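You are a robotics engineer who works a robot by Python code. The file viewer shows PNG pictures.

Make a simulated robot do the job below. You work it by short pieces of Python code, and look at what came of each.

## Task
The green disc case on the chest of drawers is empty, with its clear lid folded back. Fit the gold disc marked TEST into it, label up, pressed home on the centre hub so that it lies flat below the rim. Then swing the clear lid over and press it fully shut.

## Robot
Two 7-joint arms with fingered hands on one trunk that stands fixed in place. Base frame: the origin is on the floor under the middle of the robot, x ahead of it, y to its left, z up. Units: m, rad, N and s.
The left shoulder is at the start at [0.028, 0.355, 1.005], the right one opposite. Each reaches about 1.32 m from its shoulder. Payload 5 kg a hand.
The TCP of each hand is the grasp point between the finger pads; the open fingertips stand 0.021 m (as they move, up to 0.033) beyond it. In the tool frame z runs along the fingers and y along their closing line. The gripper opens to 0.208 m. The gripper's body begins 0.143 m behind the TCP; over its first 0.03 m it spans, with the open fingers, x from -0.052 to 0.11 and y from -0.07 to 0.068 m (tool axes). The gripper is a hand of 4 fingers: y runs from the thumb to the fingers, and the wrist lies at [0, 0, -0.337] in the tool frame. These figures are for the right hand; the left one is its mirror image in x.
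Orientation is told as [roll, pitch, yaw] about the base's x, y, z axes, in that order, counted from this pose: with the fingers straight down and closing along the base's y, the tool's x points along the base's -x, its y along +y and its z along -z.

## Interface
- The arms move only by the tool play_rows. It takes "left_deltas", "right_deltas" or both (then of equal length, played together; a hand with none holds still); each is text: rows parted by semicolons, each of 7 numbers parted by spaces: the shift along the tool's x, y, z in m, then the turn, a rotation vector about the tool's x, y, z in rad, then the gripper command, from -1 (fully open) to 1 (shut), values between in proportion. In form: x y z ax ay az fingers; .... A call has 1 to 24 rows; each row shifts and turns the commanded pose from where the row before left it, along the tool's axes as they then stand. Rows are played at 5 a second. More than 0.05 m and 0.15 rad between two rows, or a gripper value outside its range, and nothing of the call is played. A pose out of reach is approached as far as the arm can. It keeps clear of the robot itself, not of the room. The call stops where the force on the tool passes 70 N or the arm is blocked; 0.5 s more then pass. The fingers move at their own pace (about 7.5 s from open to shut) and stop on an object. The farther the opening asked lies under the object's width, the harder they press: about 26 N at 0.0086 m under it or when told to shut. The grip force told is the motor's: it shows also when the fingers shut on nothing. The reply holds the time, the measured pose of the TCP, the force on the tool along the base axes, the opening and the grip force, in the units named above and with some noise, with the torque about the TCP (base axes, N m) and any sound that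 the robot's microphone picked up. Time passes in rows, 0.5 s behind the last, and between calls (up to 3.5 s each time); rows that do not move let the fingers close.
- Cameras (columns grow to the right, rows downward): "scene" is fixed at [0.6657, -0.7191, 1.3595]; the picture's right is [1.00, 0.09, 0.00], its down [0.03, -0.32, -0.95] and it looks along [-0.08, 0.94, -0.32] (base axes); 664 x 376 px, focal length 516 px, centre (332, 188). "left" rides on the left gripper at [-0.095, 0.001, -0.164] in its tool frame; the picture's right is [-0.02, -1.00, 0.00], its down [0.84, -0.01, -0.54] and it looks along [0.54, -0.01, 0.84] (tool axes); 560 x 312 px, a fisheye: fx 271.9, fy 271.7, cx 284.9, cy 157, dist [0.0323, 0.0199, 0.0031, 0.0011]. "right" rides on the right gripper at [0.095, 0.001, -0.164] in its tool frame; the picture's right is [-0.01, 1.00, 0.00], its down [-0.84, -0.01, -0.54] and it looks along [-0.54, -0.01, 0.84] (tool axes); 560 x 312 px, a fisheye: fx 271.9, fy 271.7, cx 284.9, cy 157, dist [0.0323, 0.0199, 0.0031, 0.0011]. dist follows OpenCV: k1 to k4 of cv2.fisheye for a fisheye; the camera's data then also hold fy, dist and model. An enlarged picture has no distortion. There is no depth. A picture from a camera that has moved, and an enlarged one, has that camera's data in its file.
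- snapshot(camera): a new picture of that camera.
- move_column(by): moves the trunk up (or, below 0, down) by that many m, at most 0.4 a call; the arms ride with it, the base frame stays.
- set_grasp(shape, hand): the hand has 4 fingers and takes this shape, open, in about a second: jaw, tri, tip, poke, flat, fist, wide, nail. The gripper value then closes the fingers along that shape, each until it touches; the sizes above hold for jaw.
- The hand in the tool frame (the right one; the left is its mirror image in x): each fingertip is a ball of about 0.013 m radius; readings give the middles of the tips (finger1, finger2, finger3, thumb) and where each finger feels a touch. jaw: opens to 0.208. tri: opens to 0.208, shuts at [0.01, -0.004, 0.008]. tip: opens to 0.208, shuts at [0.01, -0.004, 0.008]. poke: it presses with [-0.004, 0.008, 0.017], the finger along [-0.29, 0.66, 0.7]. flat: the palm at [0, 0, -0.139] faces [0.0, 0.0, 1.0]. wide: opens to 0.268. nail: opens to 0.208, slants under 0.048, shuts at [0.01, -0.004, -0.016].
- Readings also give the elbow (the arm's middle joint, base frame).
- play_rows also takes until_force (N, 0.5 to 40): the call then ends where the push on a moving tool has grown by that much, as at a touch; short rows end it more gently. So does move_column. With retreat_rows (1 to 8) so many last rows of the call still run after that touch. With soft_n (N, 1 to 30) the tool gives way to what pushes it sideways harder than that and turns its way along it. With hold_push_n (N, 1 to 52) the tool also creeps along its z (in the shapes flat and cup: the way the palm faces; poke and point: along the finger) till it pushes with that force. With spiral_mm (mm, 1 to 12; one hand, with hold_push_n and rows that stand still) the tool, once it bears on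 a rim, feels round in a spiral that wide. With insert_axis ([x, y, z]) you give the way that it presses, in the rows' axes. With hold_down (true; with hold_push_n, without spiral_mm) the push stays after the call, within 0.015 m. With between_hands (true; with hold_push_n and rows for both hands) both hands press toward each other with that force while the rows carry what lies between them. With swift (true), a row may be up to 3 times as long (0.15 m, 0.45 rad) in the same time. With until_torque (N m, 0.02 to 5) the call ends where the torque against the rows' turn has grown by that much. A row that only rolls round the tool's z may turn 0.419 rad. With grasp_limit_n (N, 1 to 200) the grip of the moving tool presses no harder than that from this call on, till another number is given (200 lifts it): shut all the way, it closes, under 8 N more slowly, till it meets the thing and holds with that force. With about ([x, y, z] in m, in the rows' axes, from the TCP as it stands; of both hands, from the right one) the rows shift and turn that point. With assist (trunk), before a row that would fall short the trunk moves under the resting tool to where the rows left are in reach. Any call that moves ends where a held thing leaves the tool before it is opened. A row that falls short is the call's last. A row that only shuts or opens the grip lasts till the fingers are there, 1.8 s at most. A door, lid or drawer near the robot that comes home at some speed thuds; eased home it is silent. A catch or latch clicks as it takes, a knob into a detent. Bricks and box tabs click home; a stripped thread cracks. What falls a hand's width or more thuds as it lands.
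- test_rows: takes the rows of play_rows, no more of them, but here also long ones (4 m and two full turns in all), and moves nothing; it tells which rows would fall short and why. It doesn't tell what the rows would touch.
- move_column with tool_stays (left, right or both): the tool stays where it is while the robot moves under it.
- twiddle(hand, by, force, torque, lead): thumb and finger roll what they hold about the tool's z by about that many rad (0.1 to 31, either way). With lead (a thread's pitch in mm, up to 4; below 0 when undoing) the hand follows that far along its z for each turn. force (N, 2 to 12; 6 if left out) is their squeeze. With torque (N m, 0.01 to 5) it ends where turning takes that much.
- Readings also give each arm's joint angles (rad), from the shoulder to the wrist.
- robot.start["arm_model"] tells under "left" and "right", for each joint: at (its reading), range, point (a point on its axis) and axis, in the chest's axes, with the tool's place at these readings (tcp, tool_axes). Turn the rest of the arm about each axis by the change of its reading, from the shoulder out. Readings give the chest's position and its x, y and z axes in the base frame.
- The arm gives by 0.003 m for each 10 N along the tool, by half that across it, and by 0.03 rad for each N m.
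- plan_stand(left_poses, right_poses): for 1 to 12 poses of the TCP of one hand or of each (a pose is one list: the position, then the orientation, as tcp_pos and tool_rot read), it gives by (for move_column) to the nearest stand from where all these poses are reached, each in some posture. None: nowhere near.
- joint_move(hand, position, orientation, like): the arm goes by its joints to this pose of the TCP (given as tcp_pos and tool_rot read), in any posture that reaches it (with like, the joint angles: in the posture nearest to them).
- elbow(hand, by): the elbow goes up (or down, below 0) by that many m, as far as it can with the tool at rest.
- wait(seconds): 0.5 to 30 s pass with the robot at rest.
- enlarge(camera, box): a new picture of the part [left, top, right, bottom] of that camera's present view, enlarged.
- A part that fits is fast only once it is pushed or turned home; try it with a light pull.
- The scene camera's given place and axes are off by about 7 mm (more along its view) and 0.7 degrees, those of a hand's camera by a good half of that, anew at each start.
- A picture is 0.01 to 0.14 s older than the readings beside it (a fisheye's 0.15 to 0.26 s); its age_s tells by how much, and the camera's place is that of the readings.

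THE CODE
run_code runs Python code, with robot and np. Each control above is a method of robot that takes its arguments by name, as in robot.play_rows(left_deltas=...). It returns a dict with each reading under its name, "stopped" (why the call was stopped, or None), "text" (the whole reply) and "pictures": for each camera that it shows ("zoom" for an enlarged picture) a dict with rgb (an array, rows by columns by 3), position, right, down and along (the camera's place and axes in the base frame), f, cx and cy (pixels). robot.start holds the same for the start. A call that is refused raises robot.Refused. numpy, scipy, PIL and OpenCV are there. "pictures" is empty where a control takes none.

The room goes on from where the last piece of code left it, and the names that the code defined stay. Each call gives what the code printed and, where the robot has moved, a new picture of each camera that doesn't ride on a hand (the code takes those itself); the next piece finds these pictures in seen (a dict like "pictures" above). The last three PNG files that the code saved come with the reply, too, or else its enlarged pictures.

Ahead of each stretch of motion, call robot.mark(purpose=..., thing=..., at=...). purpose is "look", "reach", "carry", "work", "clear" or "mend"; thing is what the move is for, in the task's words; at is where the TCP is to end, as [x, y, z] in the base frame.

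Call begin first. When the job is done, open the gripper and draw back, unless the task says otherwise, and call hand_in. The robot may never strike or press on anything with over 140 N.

Request:
begin()

```text
The code runs in /workdir/runs/start0.
t: 0.0
left_tcp_pos: [0.3504, 0.8759, 1.1003]
left_tool_rot: [-0.001, -0.002, 0.751]
left_force: [-0.5, -0.8, -0.1]
left_moment: [0.0, 0.01, -0.03]
left_opening: 0.2078
left_gripper_force: 0.0
left_shape: jaw
left_fingertips: [[-0.0287, 0.1169, 0.0077], [0.0287, 0.1171, 0.0082], [0.0285, -0.1164, 0.0086], [-0.0292, -0.1174, 0.0084]]
left_joint angles: [0.571, 2.122, -0.194, 1.562, -1.07, 1.946, -0.937]
left_elbow: [-0.0727, 0.7933, 1.2468]
right_tcp_pos: [0.5487, 0.1577, 1.1565]
right_tool_rot: [0.001, -0.001, 0.747]
right_force: [0.5, 0.4, 0.2]
right_moment: [0.01, 0.02, -0.01]
right_opening: 0.2077
right_gripper_force: 0.0
right_shape: jaw
right_fingertips: [[0.0291, 0.1156, 0.009], [-0.0291, 0.1156, 0.0089], [-0.0292, -0.1155, 0.0094], [0.0291, -0.1173, 0.0074]]
right_joint angles: [2.244, -0.117, -1.388, 1.08, -1.023, 1.927, 2.178]
right_elbow: [0.4256, -0.2625, 1.3117]
trunk travel left (down, up): [-0.384, 0.237]
chest position: [0.0088, 0.0009, 1.0058]
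chest axes: [[0.9995, 0.0, -0.0323], [0.0, 1.0, 0.0], [0.0323, 0.0, 0.9995]]
at 0 s; pictures: scene
```

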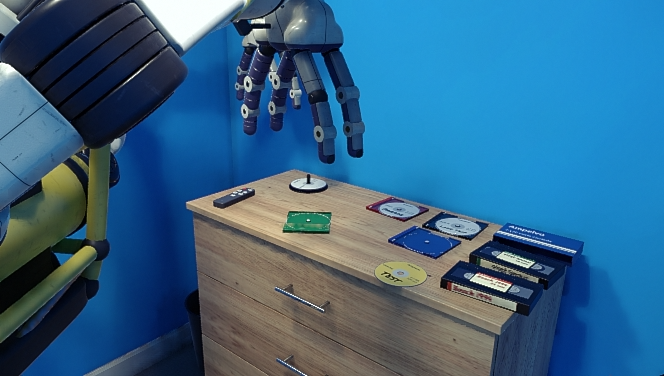

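```python
from PIL import Image
import json
def save(p,name,scale=1):
    im=Image.fromarray(np.asarray(p['rgb']).astype(np.uint8))
    if scale!=1: im=im.resize((int(im.width*scale),int(im.height*scale)),Image.LANCZOS)
    im.save(name)
print(robot.start.keys())
print({k:v for k,v in robot.start['pictures']['scene'].items() if k!='rgb'})
print(robot.start['arm_model'])
z1=robot.enlarge(camera='scene',box=[260,185,360,250])
z2=robot.enlarge(camera='scene',box=[355,245,455,305])
print({k:v for k,v in z1['pictures']['zoom'].items() if k!='rgb'}, z1['pictures']['zoom']['rgb'].shape)
save(z1['pictures']['zoom'],'z1.png');save(z2['pictures']['zoom'],'z2.png')
r=robot.snapshot(camera='right'); print(r['text']); 
r0=r['pictures']['right']
print({k:v for k,v in r0.items() if k!='rgb'})
save(r0,'r.png',2)
```

```text
dict_keys(['stopped', 'text', 't', 'left_tcp_pos', 'left_tool_rot', 'left_force', 'left_moment', 'left_opening', 'left_gripper_force', 'left_shape', 'left_fingertips', 'left_joint angles', 'left_elbow', 'right_tcp_pos', 'right_tool_rot', 'right_force', 'right_moment', 'right_opening', 'right_gripper_force', 'right_shape', 'right_fingertips', 'right_joint angles', 'right_elbow', 'trunk travel left (down, up)', 'chest position', 'chest axes', 'pictures', 'arm_model'])
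{'position': array([ 0.6657, -0.7191,  1.3595]), 'right': array([0.9962, 0.0866, 0.    ]), 'down': array([ 0.0281, -0.3234, -0.9458]), 'along': array([-0.082 ,  0.9423, -0.3246]), 'f': 516.5, 'cx': 332.0, 'cy': 188.0, 'age_s': 0.019}
{'left': {'at': [0.57055, 2.12232, -0.19373, 1.56172, -1.07024, 1.94569, -0.93654], 'range': [[-1.15192, 2.96706], [-0.40143, 2.56563], [-2.56563, 2.56563], [0.03491, 2.51327], [-2.86234, 2.86234], [-2.00713, 2.00713], [-3.00197, 3.00197]], 'point': [[0.02, 0.2686, 0.0], [0.02, 0.3553, 0.0], [-0.0232, 0.4855, 0.0674], [-0.0902, 0.7931, 0.2393], [0.0362, 0.8411, 0.3151], [0.3279, 0.8758, 0.4418], [0.3297, 0.8758, 0.3868]], 'axis': [[0.0, -1.0, 0.0], [0.8416, 0.0, 0.5401], [0.283, -0.8517, -0.441], [0.2893, 0.5142, -0.8074], [-0.9119, -0.1086, -0.3959], [-0.1166, 0.9932, -0.0038], [-0.0324, 0.0, 0.9995]], 'slides': [False, False, False, False, False, False, False], 'tcp': [0.3388, 0.8758, 0.1048], 'tool_axes': [[-0.7305, -0.6826, -0.0237], [-0.6822, 0.7308, -0.0221], [0.0324, 0.0, -0.9995]]}, 'right': {'at': [2.24502, -0.11624, -1.38736, 1.08088, -1.02311, 1.92632, 2.178], 'range': [[-1.15192, 2.96706], [-0.40143, 2.56563], [-2.56563, 2.56563], [0.03491, 2.51327], [-2.86234, 2.86234], [-2.00713, 2.00713], [-3.00197, 3.00197]], 'point': [[0.02, -0.2686, 0.0], [0.02, -0.3553, 0.0], [0.1387, -0.3376, 0.0948], [0.4079, -0.2599, 0.3186], [0.4649, -0.1352, 0.3911], [0.5245, 0.1579, 0.5045], [0.5262, 0.1579, 0.4496]], 'axis': [[0.0, -1.0, 0.0], [0.6242, 0.0, -0.7813], [0.776, 0.116, 0.62], [-0.5972, -0.1812, 0.7814], [0.1861, 0.9163, 0.3547], [-0.9771, 0.2106, -0.0316], [0.0324, 0.0005, -0.9995]], 'slides': [False, False, False, False, False, False, False], 'tcp': [0.5354, 0.158, 0.1676], 'tool_axes': [[-0.7304, -0.6826, -0.024], [-0.6823, 0.7308, -0.0218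], [0.0324, 0.0005, -0.9995]]}}
{'position': array([ 0.6657, -0.7191,  1.3595]), 'right': array([0.9962, 0.0866, 0.    ]), 'down': array([ 0.0281, -0.3234, -0.9458]), 'along': array([-0.082 ,  0.9423, -0.3246]), 'f': 2987.9, 'cx': 459.3, 'cy': 17.4, 'age_s': 0.019} (376, 664, 3)
taken
{'position': array([0.4785, 0.0939, 1.3191]), 'right': array([-0.6724,  0.7402,  0.0008]), 'down': array([0.6234, 0.5657, 0.5397]), 'along': array([ 0.3991,  0.3634, -0.8418]), 'f': 271.9, 'cx': 284.9, 'cy': 157.0, 'fy': 271.7, 'dist': array([0.0323, 0.0199, 0.0031, 0.0011]), 'model': 'fisheye', 'age_s': 0.179}
at 0 s; pictures: z1.png, z2.png, r.png
```

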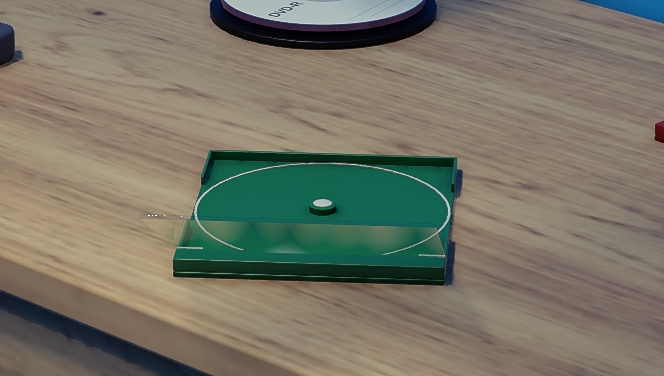

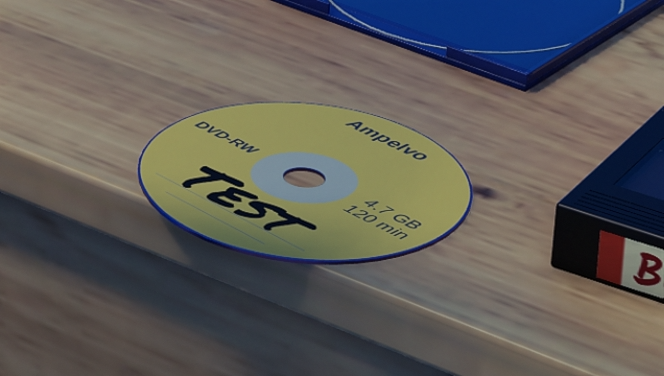

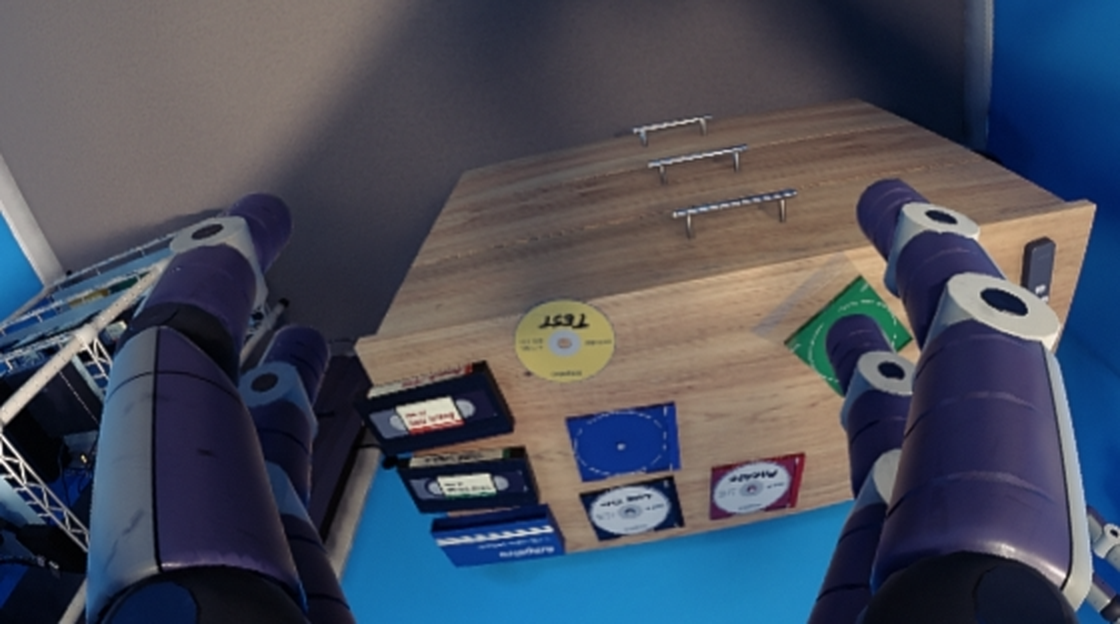

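```python
l=robot.snapshot(camera='left'); l0=l['pictures']['left']; save(l0,'l.png',2)
print({k:v for k,v in l0.items() if k!='rgb'})
z3=robot.enlarge(camera='right',box=[360,115,470,200])['pictures']['zoom']; save(z3,'z3.png',2)
z4=robot.enlarge(camera='right',box=[235,135,335,200])['pictures']['zoom']; save(z4,'z4.png',2)
for z in (z3,z4): print({k:v for k,v in z.items() if k!='rgb'}, z['rgb'].shape)
```

```text
{'position': array([0.419 , 0.9418, 1.2632]), 'right': array([ 6.920e-01, -7.218e-01,  7.000e-04]), 'down': array([-0.6079, -0.5823,  0.5397]), 'along': array([-0.3891, -0.3739, -0.8418]), 'f': 271.9, 'cx': 284.9, 'cy': 157.0, 'fy': 271.7, 'dist': array([0.0323, 0.0199, 0.0031, 0.0011]), 'model': 'fisheye', 'age_s': 0.214}
{'position': array([0.4785, 0.0939, 1.3191]), 'right': array([-0.6724,  0.7402,  0.0008]), 'down': array([0.6234, 0.5657, 0.5397]), 'along': array([ 0.3991,  0.3634, -0.8418]), 'f': 1090.8, 'cx': -308.4, 'cy': 277.5, 'age_s': 0.179} (560, 560, 3)
{'position': array([0.4785, 0.0939, 1.3191]), 'right': array([-0.6724,  0.7402,  0.0008]), 'down': array([0.6234, 0.5657, 0.5397]), 'along': array([ 0.3991,  0.3634, -0.8418]), 'f': 1495.8, 'cx': 279.1, 'cy': 220.4, 'age_s': 0.179} (560, 560, 3)
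at 0 s; pictures: l.png, z3.png, z4.png
```

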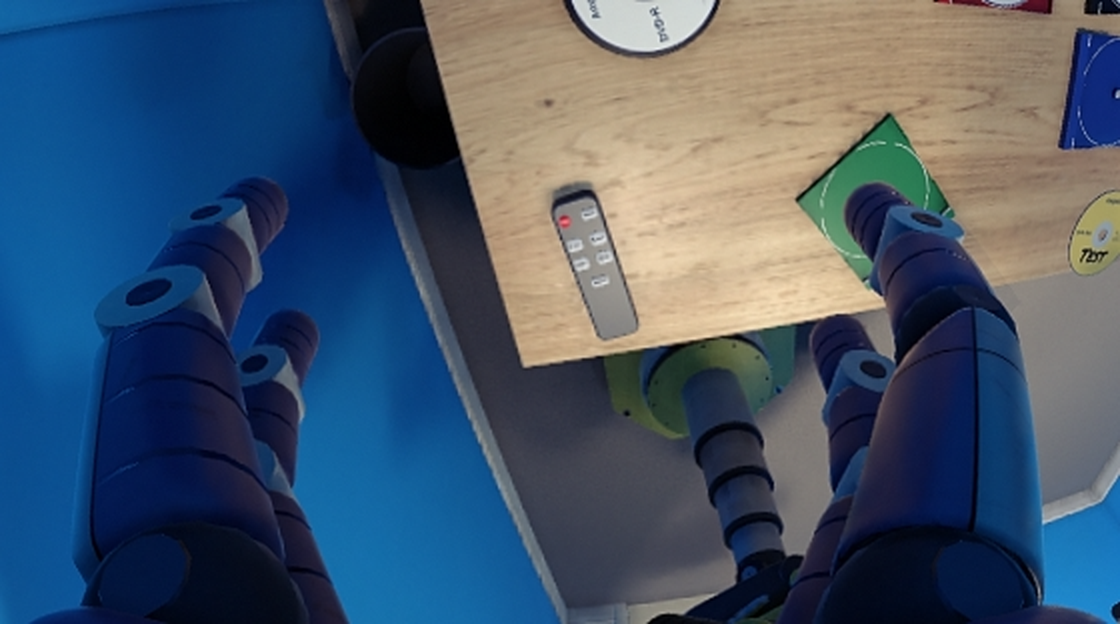

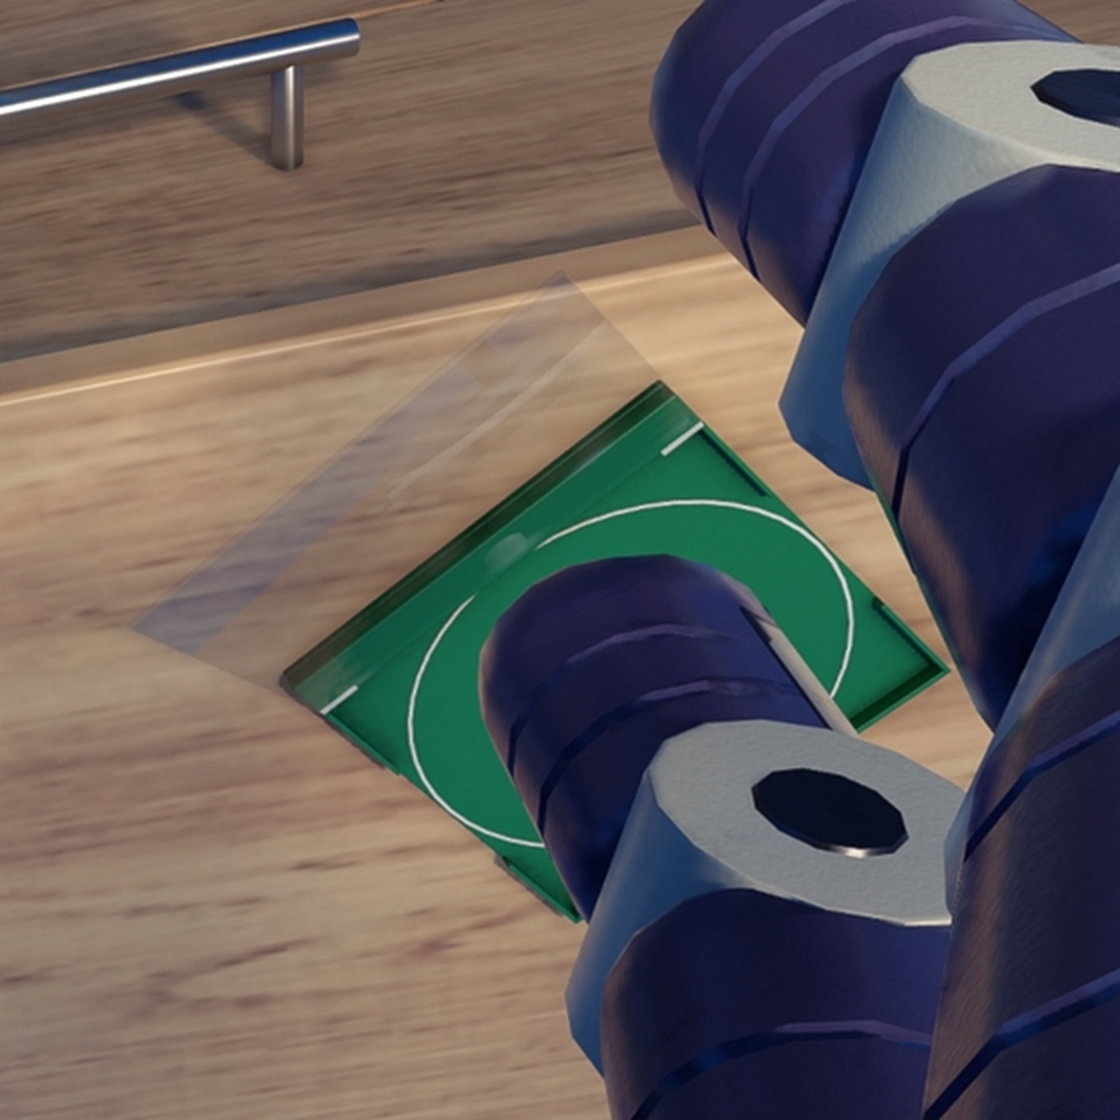

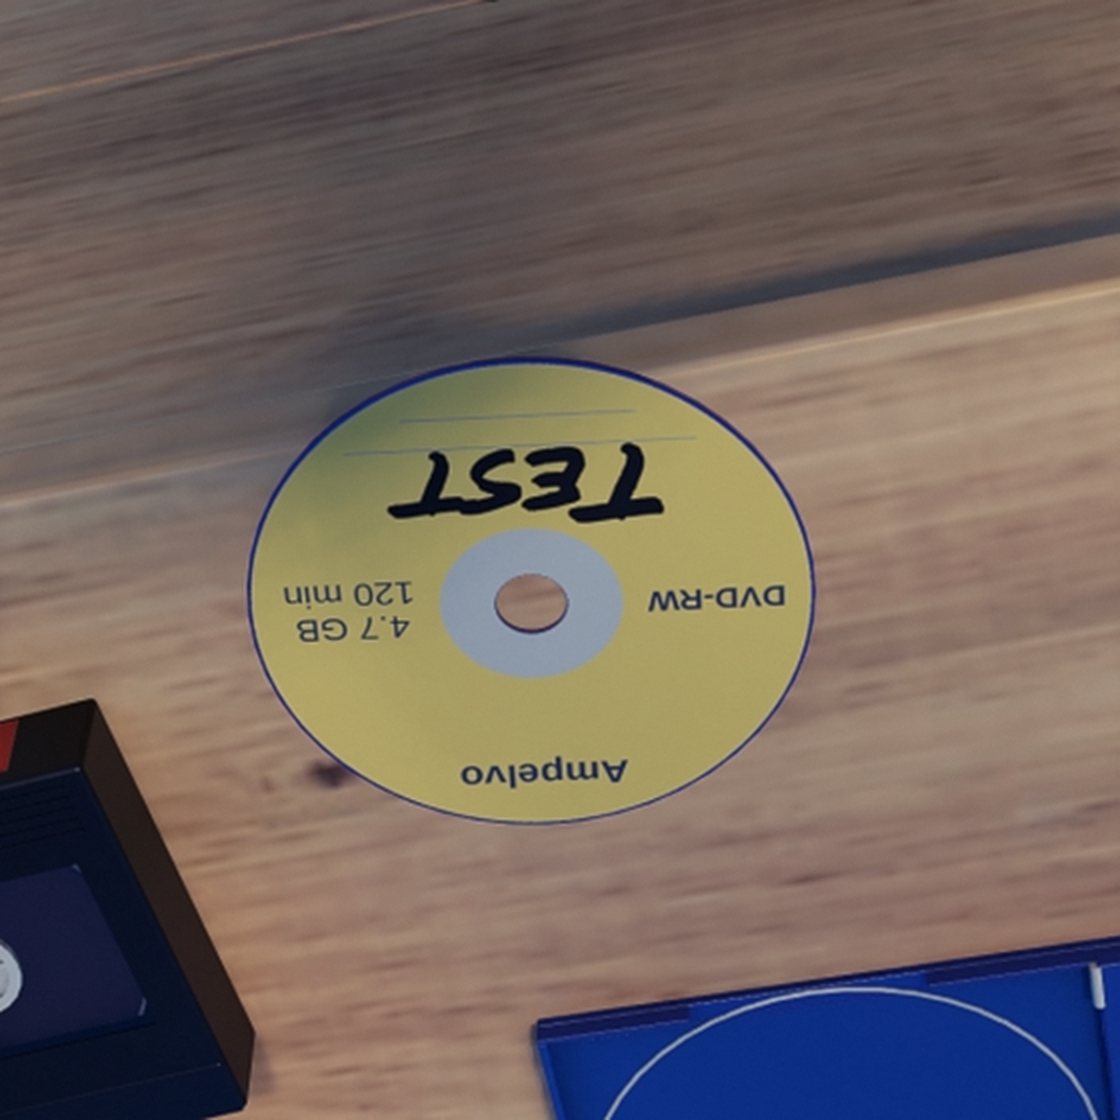

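```python
z5=robot.enlarge(camera='left',box=[390,50,520,180])['pictures']['zoom']; save(z5,'z5.png',2)
z6=robot.enlarge(camera='left',box=[500,85,560,145])['pictures']['zoom']; save(z6,'z6.png',2)
z7=robot.enlarge(camera='scene',box=[272,202,342,242])['pictures']['zoom']; save(z7,'z7.png',2)
for z in (z5,z6,z7): print({k:v for k,v in z.items() if k!='rgb'}, z['rgb'].shape)
```

```text
{'position': array([0.419 , 0.9418, 1.2632]), 'right': array([ 6.920e-01, -7.218e-01,  7.000e-04]), 'down': array([-0.6079, -0.5823,  0.5397]), 'along': array([-0.3891, -0.3739, -0.8418]), 'f': 729.3, 'cx': -296.1, 'cy': 435.0, 'age_s': 0.214} (560, 560, 3)
{'position': array([0.419 , 0.9418, 1.2632]), 'right': array([ 6.920e-01, -7.218e-01,  7.000e-04]), 'down': array([-0.6079, -0.5823,  0.5397]), 'along': array([-0.3891, -0.3739, -0.8418]), 'f': 1103.4, 'cx': -1071.6, 'cy': 523.2, 'age_s': 0.214} (560, 560, 3)
{'position': array([ 0.6657, -0.7191,  1.3595]), 'right': array([0.9962, 0.0866, 0.    ]), 'down': array([ 0.0281, -0.3234, -0.9458]), 'along': array([-0.082 ,  0.9423, -0.3246]), 'f': 4855.3, 'cx': 567.0, 'cy': -131.6, 'age_s': 0.019} (376, 664, 3)
at 0 s; pictures: z5.png, z6.png, z7.png
```

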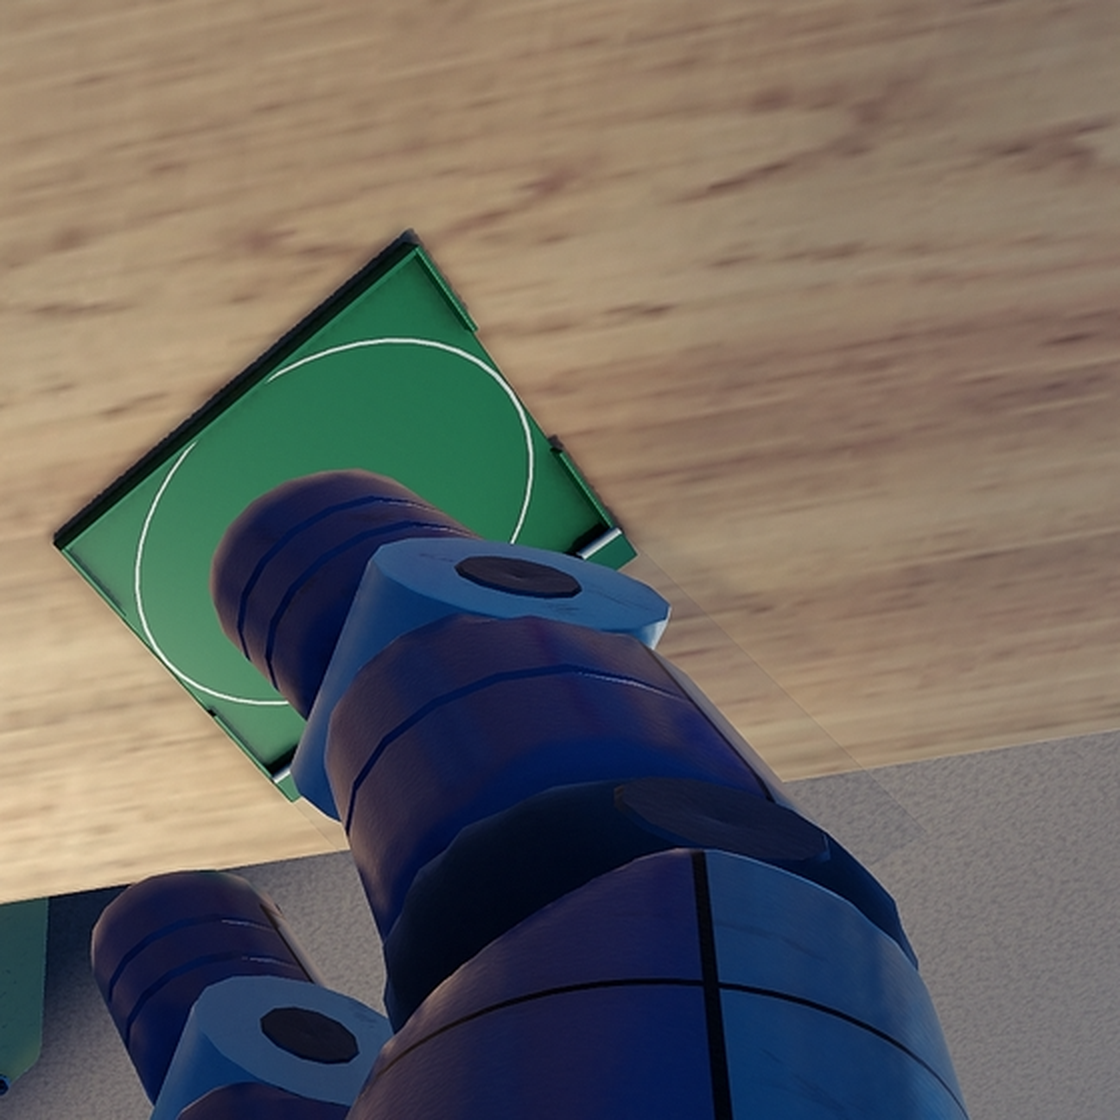

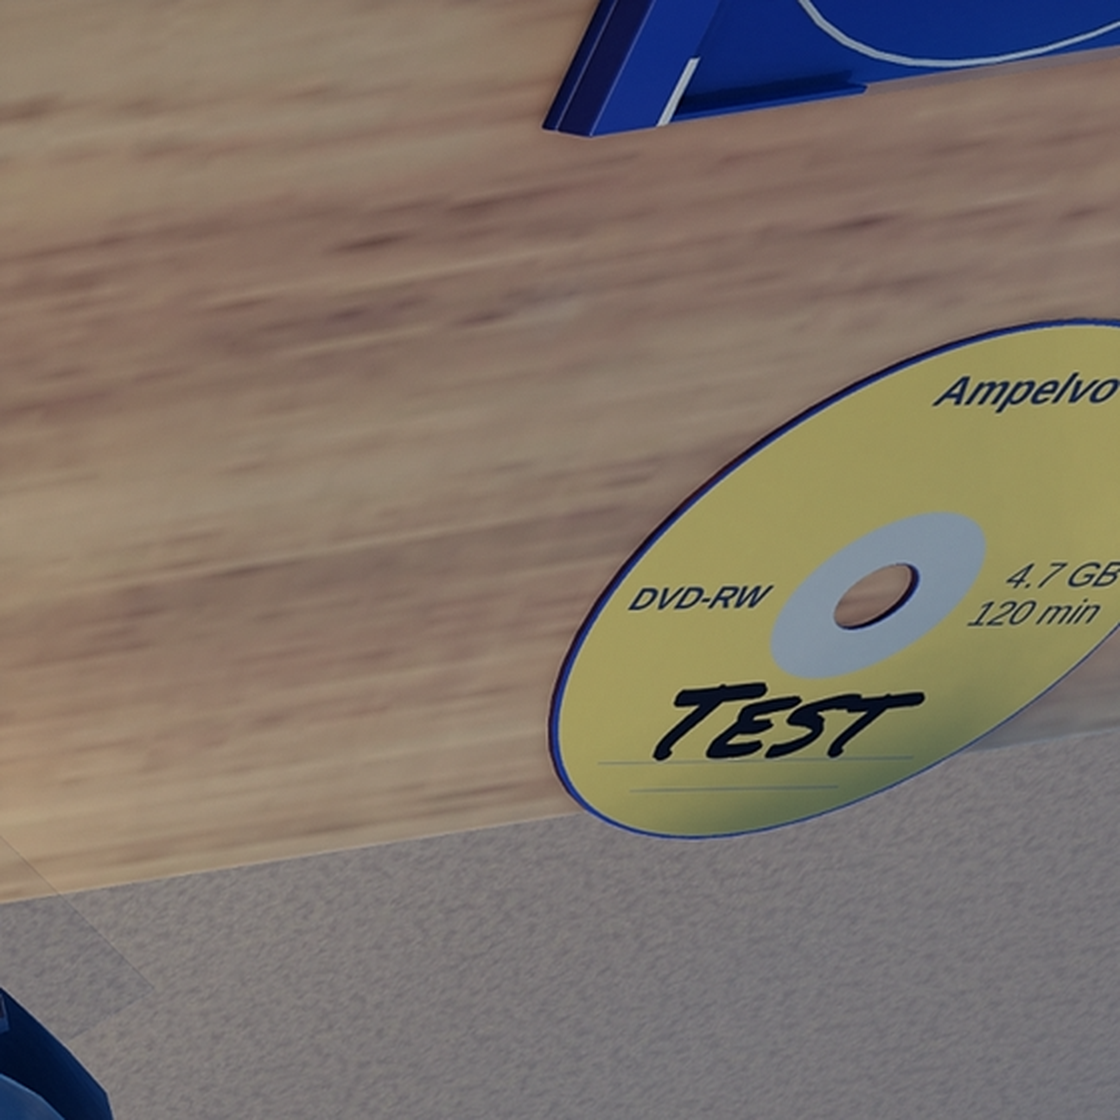

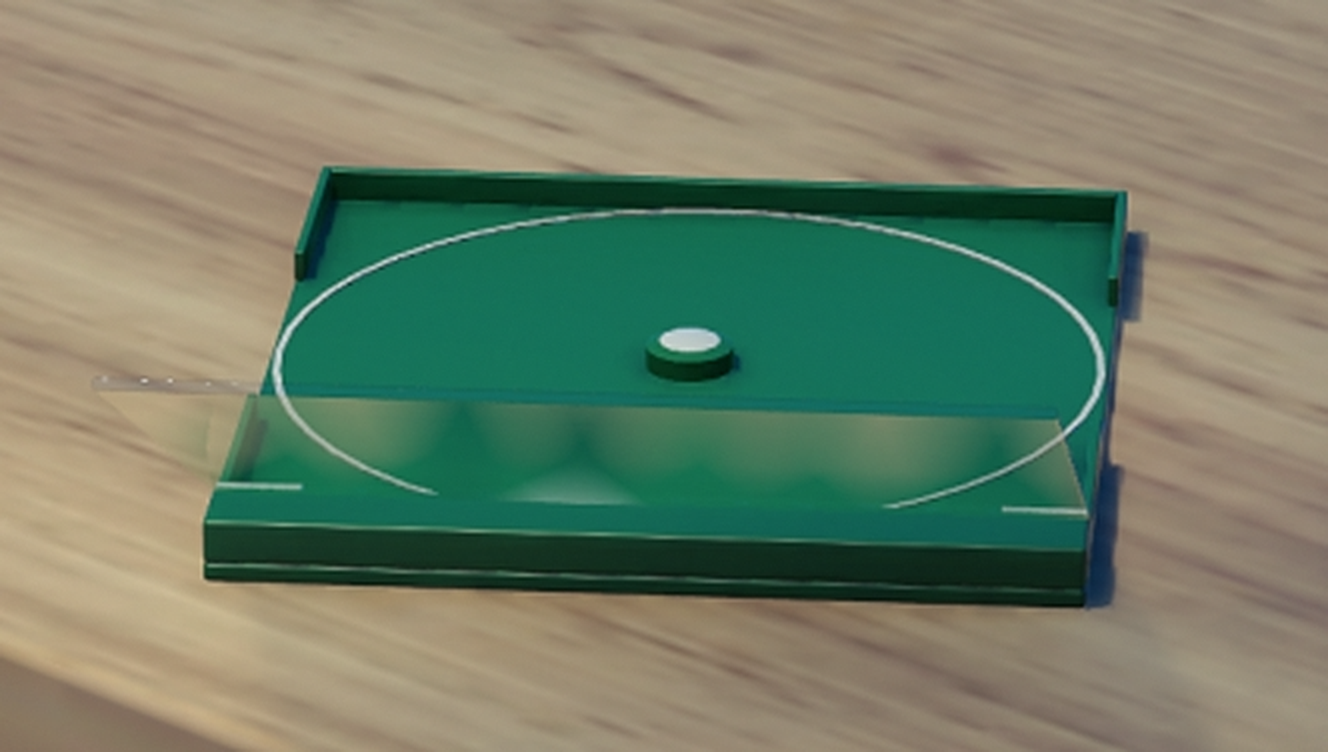

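```python
import cv2
from scipy.spatial.transform import Rotation as Rot
from scipy.optimize import least_squares
np.set_printoptions(precision=4,suppress=True,linewidth=150)
def ray(p,u,v,s=1):
    if s!=1: u=u/s; v=v/s
    if p.get('model')=='fisheye':
        K=np.array([[p['f'],0,p['cx']],[0,p['fy'],p['cy']],[0,0,1.]])
        x,y=cv2.fisheye.undistortPoints(np.array([[[u,v]]],float),K,np.array(p['dist'],float))[0,0]
    else:
        x=(u-p['cx'])/p['f']; y=(v-p['cy'])/p['f']
    d=np.array(p['along'])+x*np.array(p['right'])+y*np.array(p['down'])
    return np.array(p['position'],float), d/np.linalg.norm(d)
def tri(rs):
    A=np.zeros((3,3));b=np.zeros(3)
    for o,d in rs:
        M=np.eye(3)-np.outer(d,d);A+=M;b+=M@o
    X=np.linalg.solve(A,b)
    return X,[round(float(np.linalg.norm(np.cross(X-o,d))),4) for o,d in rs]
def onz(r,z):
    o,d=r; return o+d*(z-o[2])/d[2]
def proj(p,X,s=1):
    d=np.array(X)-p['position']; x=d@p['right'];y=d@p['down'];z=d@p['along']
    if p.get('model')=='fisheye':
        r=np.hypot(x,y); th=np.arctan2(r,z); k=p['dist']; td=th*(1+k[0]*th**2+k[1]*th**4+k[2]*th**6+k[3]*th**8)
        return np.array([p['cx']+p['f']*td*x/r,p['cy']+p['fy']*td*y/r])*s
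    return np.array([p['cx']+p['f']*x/z,p['cy']+p['f']*y/z])*s
Z2=z2['pictures']['zoom']
obs={
'A':[('s',z7,326,168,2),('r',z3,948,671,2),('l',z5,60,547,2)],
'B':[('s',z7,1127,192,2),('l',z5,417,247,2)],
'HL':[('s',z7,217,485,2),('r',z3,703,424,2),('l',z5,275,781,2)],
'HR':[('s',z7,1087,512,2),('r',z3,322,713,2),('l',z5,620,531,2)],
'HLi':[('s',z7,302,487,2),('r',z3,663,453,2)],
'HRi':[('s',z7,1002,509,2),('r',z3,356,688,2),('l',z5,581,556,2)],
'SL':[('s',z7,205,519,2),('r',z3,673,393,2),('l',z5,291,801,2)],
'SR':[('s',z7,1086,549,2),('l',z5,636,553,2)],
'SLb':[('s',z7,205,578,2),('r',z3,660,380,2)],
'LL':[('s',z7,92,382,2),('r',z3,563,272,2)],
'LR':[('s',z7,1057,413,2),('r',z3,130,628,2),('l',z5,926,830,2)],
'D':[('s',Z2,304,178,1),('r',z4,532,603,2),('l',z6,877,596,2)],
}
for k,v in obs.items():
    print(k,*tri([ray(*o[1:]) for o in v]))
```

```text
A [0.4371 0.6712 0.8084] [0.0183, 0.0103, 0.0081]
B [0.555  0.6759 0.8078] [0.0121, 0.0121]
HL [0.4424 0.5425 0.8105] [0.0177, 0.0103, 0.0075]
HR [0.5657 0.5479 0.8109] [0.0173, 0.0108, 0.0066]
HLi [0.4514 0.5362 0.8153] [0.0137, 0.0137]
HRi [0.5537 0.5481 0.8105] [0.0174, 0.0111, 0.0065]
SL [0.4427 0.5297 0.8099] [0.0174, 0.0102, 0.0073]
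SR [0.5613 0.5361 0.8086] [0.0118, 0.0118]
SLb [0.4396 0.5242 0.8057] [0.0139, 0.0139]
LL [0.4442 0.424  0.877 ] [0.013, 0.013]
LR [0.5712 0.4349 0.8734] [0.0161, 0.0099, 0.0065]
D [0.7446 0.3377 0.8021] [0.0161, 0.0115, 0.0052]
at 0 s; pictures: none, as the robot has not moved
```

```python
z8=robot.enlarge(camera='scene',box=[290,105,400,170])['pictures']['zoom']; save(z8,'z8.png',2)
z9=robot.enlarge(camera='scene',box=[215,75,325,140])['pictures']['zoom']; save(z9,'z9.png',2)
z10=robot.enlarge(camera='scene',box=[366,255,436,295])['pictures']['zoom']; save(z10,'z10.png',2)
for zt in (0.80,):
    for nm,p,s,c,e,rim in (('r',z4,2,(532,603),[(0,505),(1120,281)],[(247,590),(816,590),(532,356),(532,825)]),('l',z6,2,(877,596),[(0,903),(570,815)],[(550,730),(700,840),(1070,320)]),('s',Z2,1,(304,178),[(0,148),(600,360)],[(138,175),(473,190),(300,101),(320,264)])):
        C=onz(ray(p,*c,s),zt+.001);E=[onz(ray(p,*q,s),zt) for q in e]
        t=E[1]-E[0];t/=np.linalg.norm(t)
        print(nm,C,E,t,np.cross(t,C-E[0])[2],[np.linalg.norm(onz(ray(p,*q,s),zt+.001)-C).round(4) for q in rim])
```

```text
r [0.7583 0.341  0.801 ] [array([0.8148, 0.2423, 0.8   ]), array([0.6213, 0.3755, 0.8   ])] [-0.8237  0.567   0.    ] -0.049270888796374625 [np.float64(0.0606), np.float64(0.0605), np.float64(0.0614), np.float64(0.0612)]
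l [0.7505 0.3377 0.801 ] [array([0.5895, 0.3936, 0.8   ]), array([0.6902, 0.3224, 0.8   ])] [ 0.8165 -0.5773  0.    ] 0.047365894625645055 [np.float64(0.0602), np.float64(0.0603), np.float64(0.0598)]
s [0.7294 0.3263 0.801 ] [array([0.6195, 0.3415, 0.8   ]), array([0.8202, 0.2132, 0.8   ])] [ 0.8424 -0.5388  0.    ] 0.04636921632401911 [np.float64(0.0594), np.float64(0.0597), np.float64(0.0605), np.float64(0.061)]
at 0 s; pictures: z8.png, z9.png, z10.png
```

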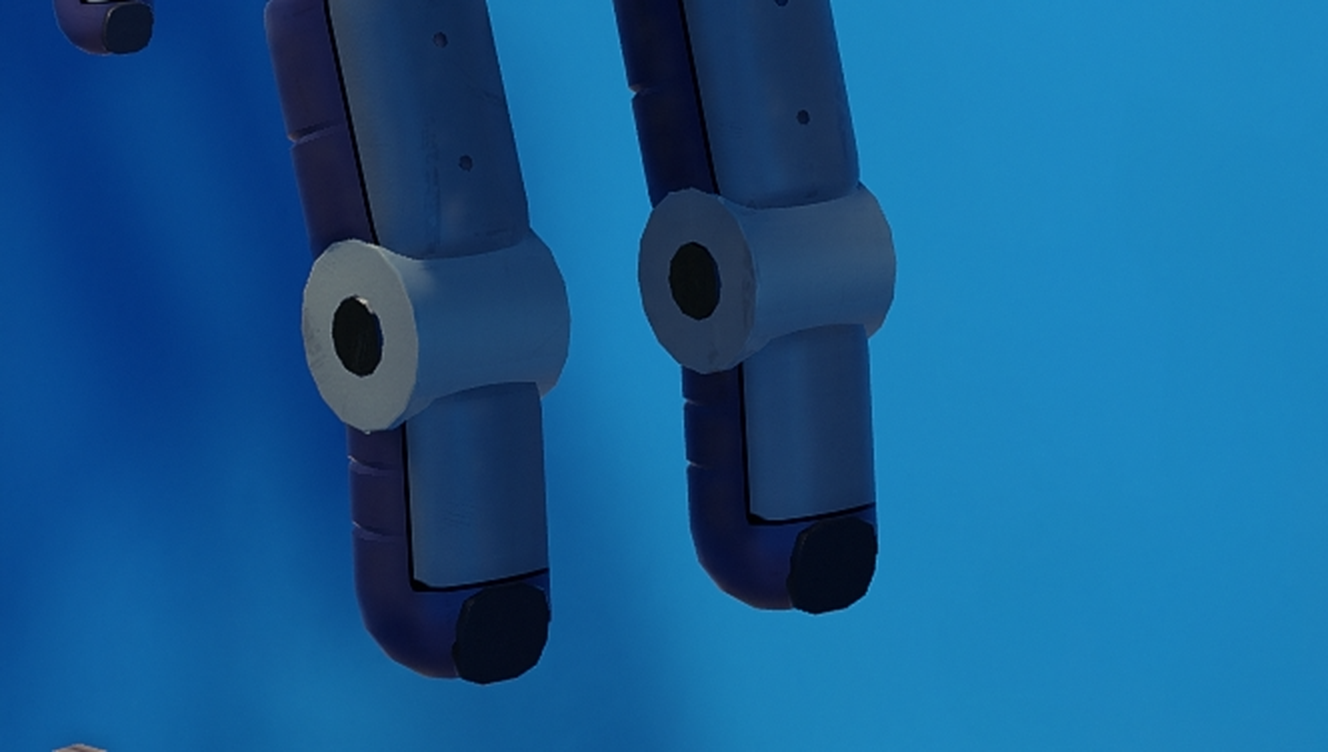

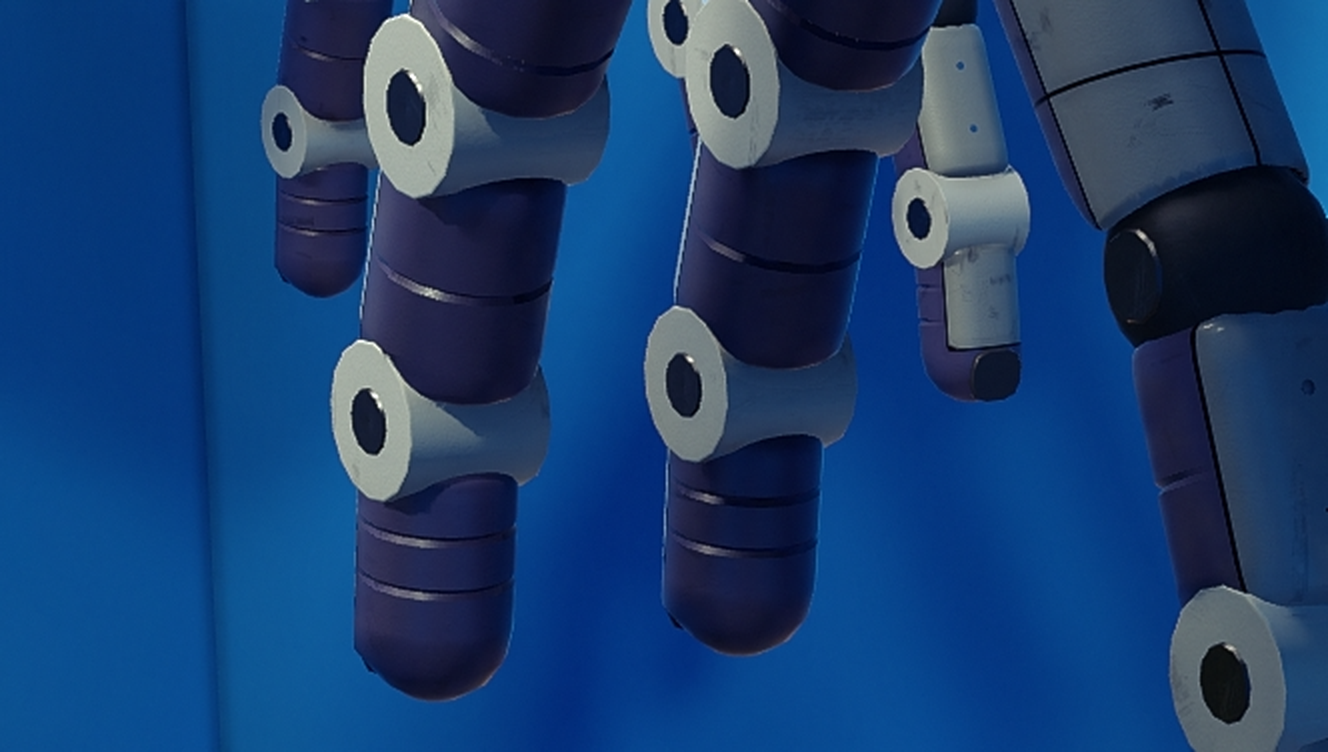

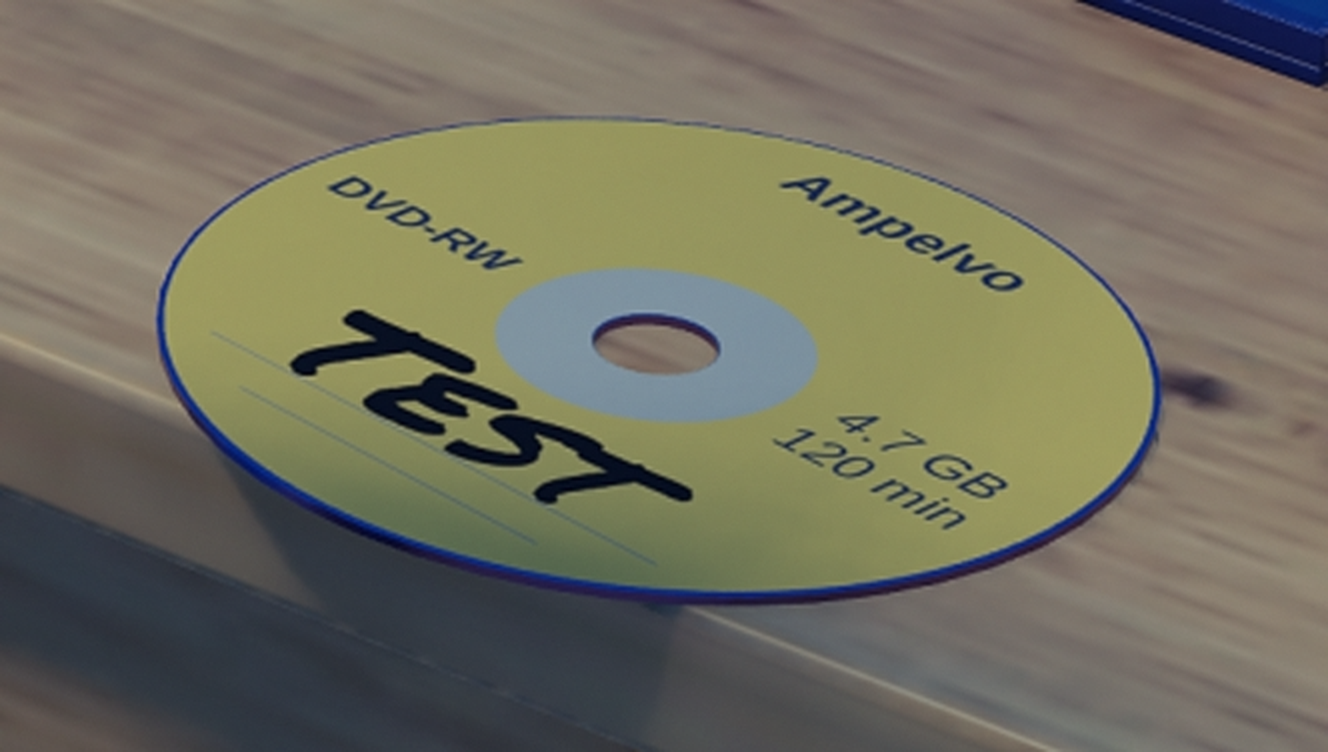

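```python
R0=np.diag([-1.,1,-1])
def Rof(rpy): return Rot.from_euler('xyz',rpy).as_matrix()@R0
def rpyof(R): return Rot.from_matrix(R@R0.T).as_euler('xyz')
S=robot.start
def tipsw(r,h):
    return np.array(r[h+'_tcp_pos'])+np.array(r[h+'_fingertips'])@Rof(r[h+'_tool_rot']).T
print(Rof(S['right_tool_rot']))
TR=tipsw(S,'right');TL=tipsw(S,'left')
for T in list(TR)+list(TL): print(T,proj(z8,T,2),proj(z9,T,2))
known=[(TR[3],('s',z8,452,586,2)),(TR[2],('s',z8,782,519,2)),(TR[0],('s',z9,436,621,2)),(TR[1],('s',z9,740,579,2))]
def corr(p,c):
    M=np.array([p['right'],p['down'],p['along']]).T
    M2=M@Rot.from_rotvec(c[3:6]).as_matrix()
    q={k:v for k,v in p.items()}; q['position']=np.array(p['position'])+M@c[:3]; q['right'],q['down'],q['along']=M2.T
    return q
def BA(obs,known,extra=None,verbose=True):
    keys=list(obs); X0=np.concatenate([tri([ray(*o[1:]) for o in obs[k]])[0] for k in keys])
    def unpack(x): return {'s':x[:6],'r':x[6:12],'l':x[12:18]},{k:x[18+3*i:21+3*i] for i,k in enumerate(keys)}
    def er(C,X,o):
        q=corr(o[1],C[o[0]]); oo,d=ray(q,*o[2:]); return np.cross(X-oo,d)
    def f(x):
        C,P=unpack(x); r=[]
        r+=list(C['s']/np.array([.005,.005,.01,.008,.008,.008]))
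        for h in 'rl': r+=list(C[h]/np.array([.003,.003,.004,.005,.005,.005]))
        for k in keys:
            for o in obs[k]: r+=list(er(C,P[k],o)/.0007)
        for X,o in known: r+=list(er(C,X,o)/.0008)
        if extra: r+=list(extra(C,P))
        return np.array(r)
    s=least_squares(f,np.concatenate([np.zeros(18),X0]),loss='soft_l1')
    C,P=unpack(s.x)
    if verbose:
        cov=np.linalg.inv(s.jac.T@s.jac); sc,sp=unpack(np.sqrt(np.diag(cov)))
        for k in C: print(k,C[k],sc[k])
        for k in keys: print(k,P[k],sp[k],[round(float(np.linalg.norm(er(C,P[k],o)))*1000,1) for o in obs[k]])
        print('known',[round(float(np.linalg.norm(er(C,X,o)))*1000,1) for X,o in known])
    return C,P
C,P=BA(obs,known)
# fingertip zooms in hand cams
ft={}
for h,T,p in (('right',TR,r0),('left',TL,l0)):
    ims=[]
    for i in range(4):
        u,v=proj(p,T[i]); z=robot.enlarge(camera=h,box=[int(u-30),int(v-30),int(u+30),int(v+30)])['pictures']['zoom']; ft[h,i]=z
        im=z['rgb'].copy()
        d=T[i]-z['position'];L=np.linalg.norm(d);d/=L; a=np.cross(d,[0,0,1.]);a/=np.linalg.norm(a);b=np.cross(d,a)
        for t in np.linspace(0,2*np.pi,60):
            cv2.circle(im,tuple(int(round(x)) for x in proj(z,T[i]+.013*(a*np.cos(t)+b*np.sin(t)))),1,(255,0,0),-1)
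        ims.append(im)
    Image.fromarray(np.vstack([np.hstack(ims[:2]),np.hstack(ims[2:])])).save(h+'_tips.png')
```

```text
[[-0.7337 -0.6794  0.0001]
 [-0.6794  0.7337  0.0014]
 [-0.001   0.001  -1.    ]]
[0.4488 0.2228 1.1476] [-311.558   283.7527] [556.042  630.9527]
[0.4915 0.2623 1.1477] [-11.4038 236.7773] [856.1962 583.9773]
[0.6486 0.0928 1.147 ] [894.686  516.1345] [1762.286   863.3345]
[0.607  0.0519 1.149 ] [575.8986 572.7505] [1443.4986  919.9505]
[0.2916 0.9809 1.0925] [-269.9303 -109.6911] [597.6697 237.5089]
[0.2495 0.9419 1.0919] [-445.9153  -88.112 ] [421.6847 259.088 ]
[0.409  0.7714 1.0918] [13.2378 27.7261] [880.8378 374.9261]
[0.4519 0.81   1.0921] [201.9238   2.6885] [1069.5238  349.8885]
s [ 0.0068 -0.0022  0.0085 -0.0009  0.0127 -0.0108] [0.003  0.0034 0.0057 0.0039 0.0035 0.0056]
r [ 0.0002 -0.0013  0.0034  0.0065  0.0006  0.005 ] [0.0024 0.0026 0.0028 0.0058 0.0037 0.0038]
l [ 0.0004 -0.0001 -0.0013  0.0012  0.0003  0.0004] [0.0027 0.0025 0.003  0.0045 0.0036 0.0036]
A [0.4464 0.6719 0.8066] [0.0023 0.003  0.0028] [0.1, 0.1, 0.2]
B [0.5697 0.6756 0.8067] [0.0024 0.003  0.0031] [0.2, 0.2]
HL [0.4511 0.5432 0.8093] [0.0021 0.0029 0.0025] [0.2, 0.2, 0.2]
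HR [0.5744 0.5477 0.8092] [0.0022 0.0029 0.0027] [0.2, 0.3, 0.1]
HLi [0.463  0.5437 0.8091] [0.0022 0.0035 0.0028] [0.2, 0.2]
HRi [0.5625 0.5479 0.8089] [0.0022 0.0029 0.0027] [0.2, 0.4, 0.2]
SL [0.4513 0.5305 0.8087] [0.0021 0.0029 0.0026] [0.7, 0.6, 0.2]
SR [0.5752 0.5357 0.8086] [0.0022 0.0029 0.0027] [0.0, 0.0]
SLb [0.4512 0.5308 0.8002] [0.0022 0.0035 0.0028] [0.1, 0.1]
LL [0.4552 0.4287 0.8729] [0.0019 0.0031 0.0022] [0.1, 0.1]
LR [0.5792 0.4344 0.8722] [0.0019 0.0028 0.0024] [0.2, 0.2, 0.3]
D [0.7526 0.3367 0.801 ] [0.0024 0.0031 0.0031] [0.2, 0.2, 0.0]
known [0.9, 1.1, 0.2, 0.4]
at 0 s; pictures: right_tips.png, left_tips.png
```

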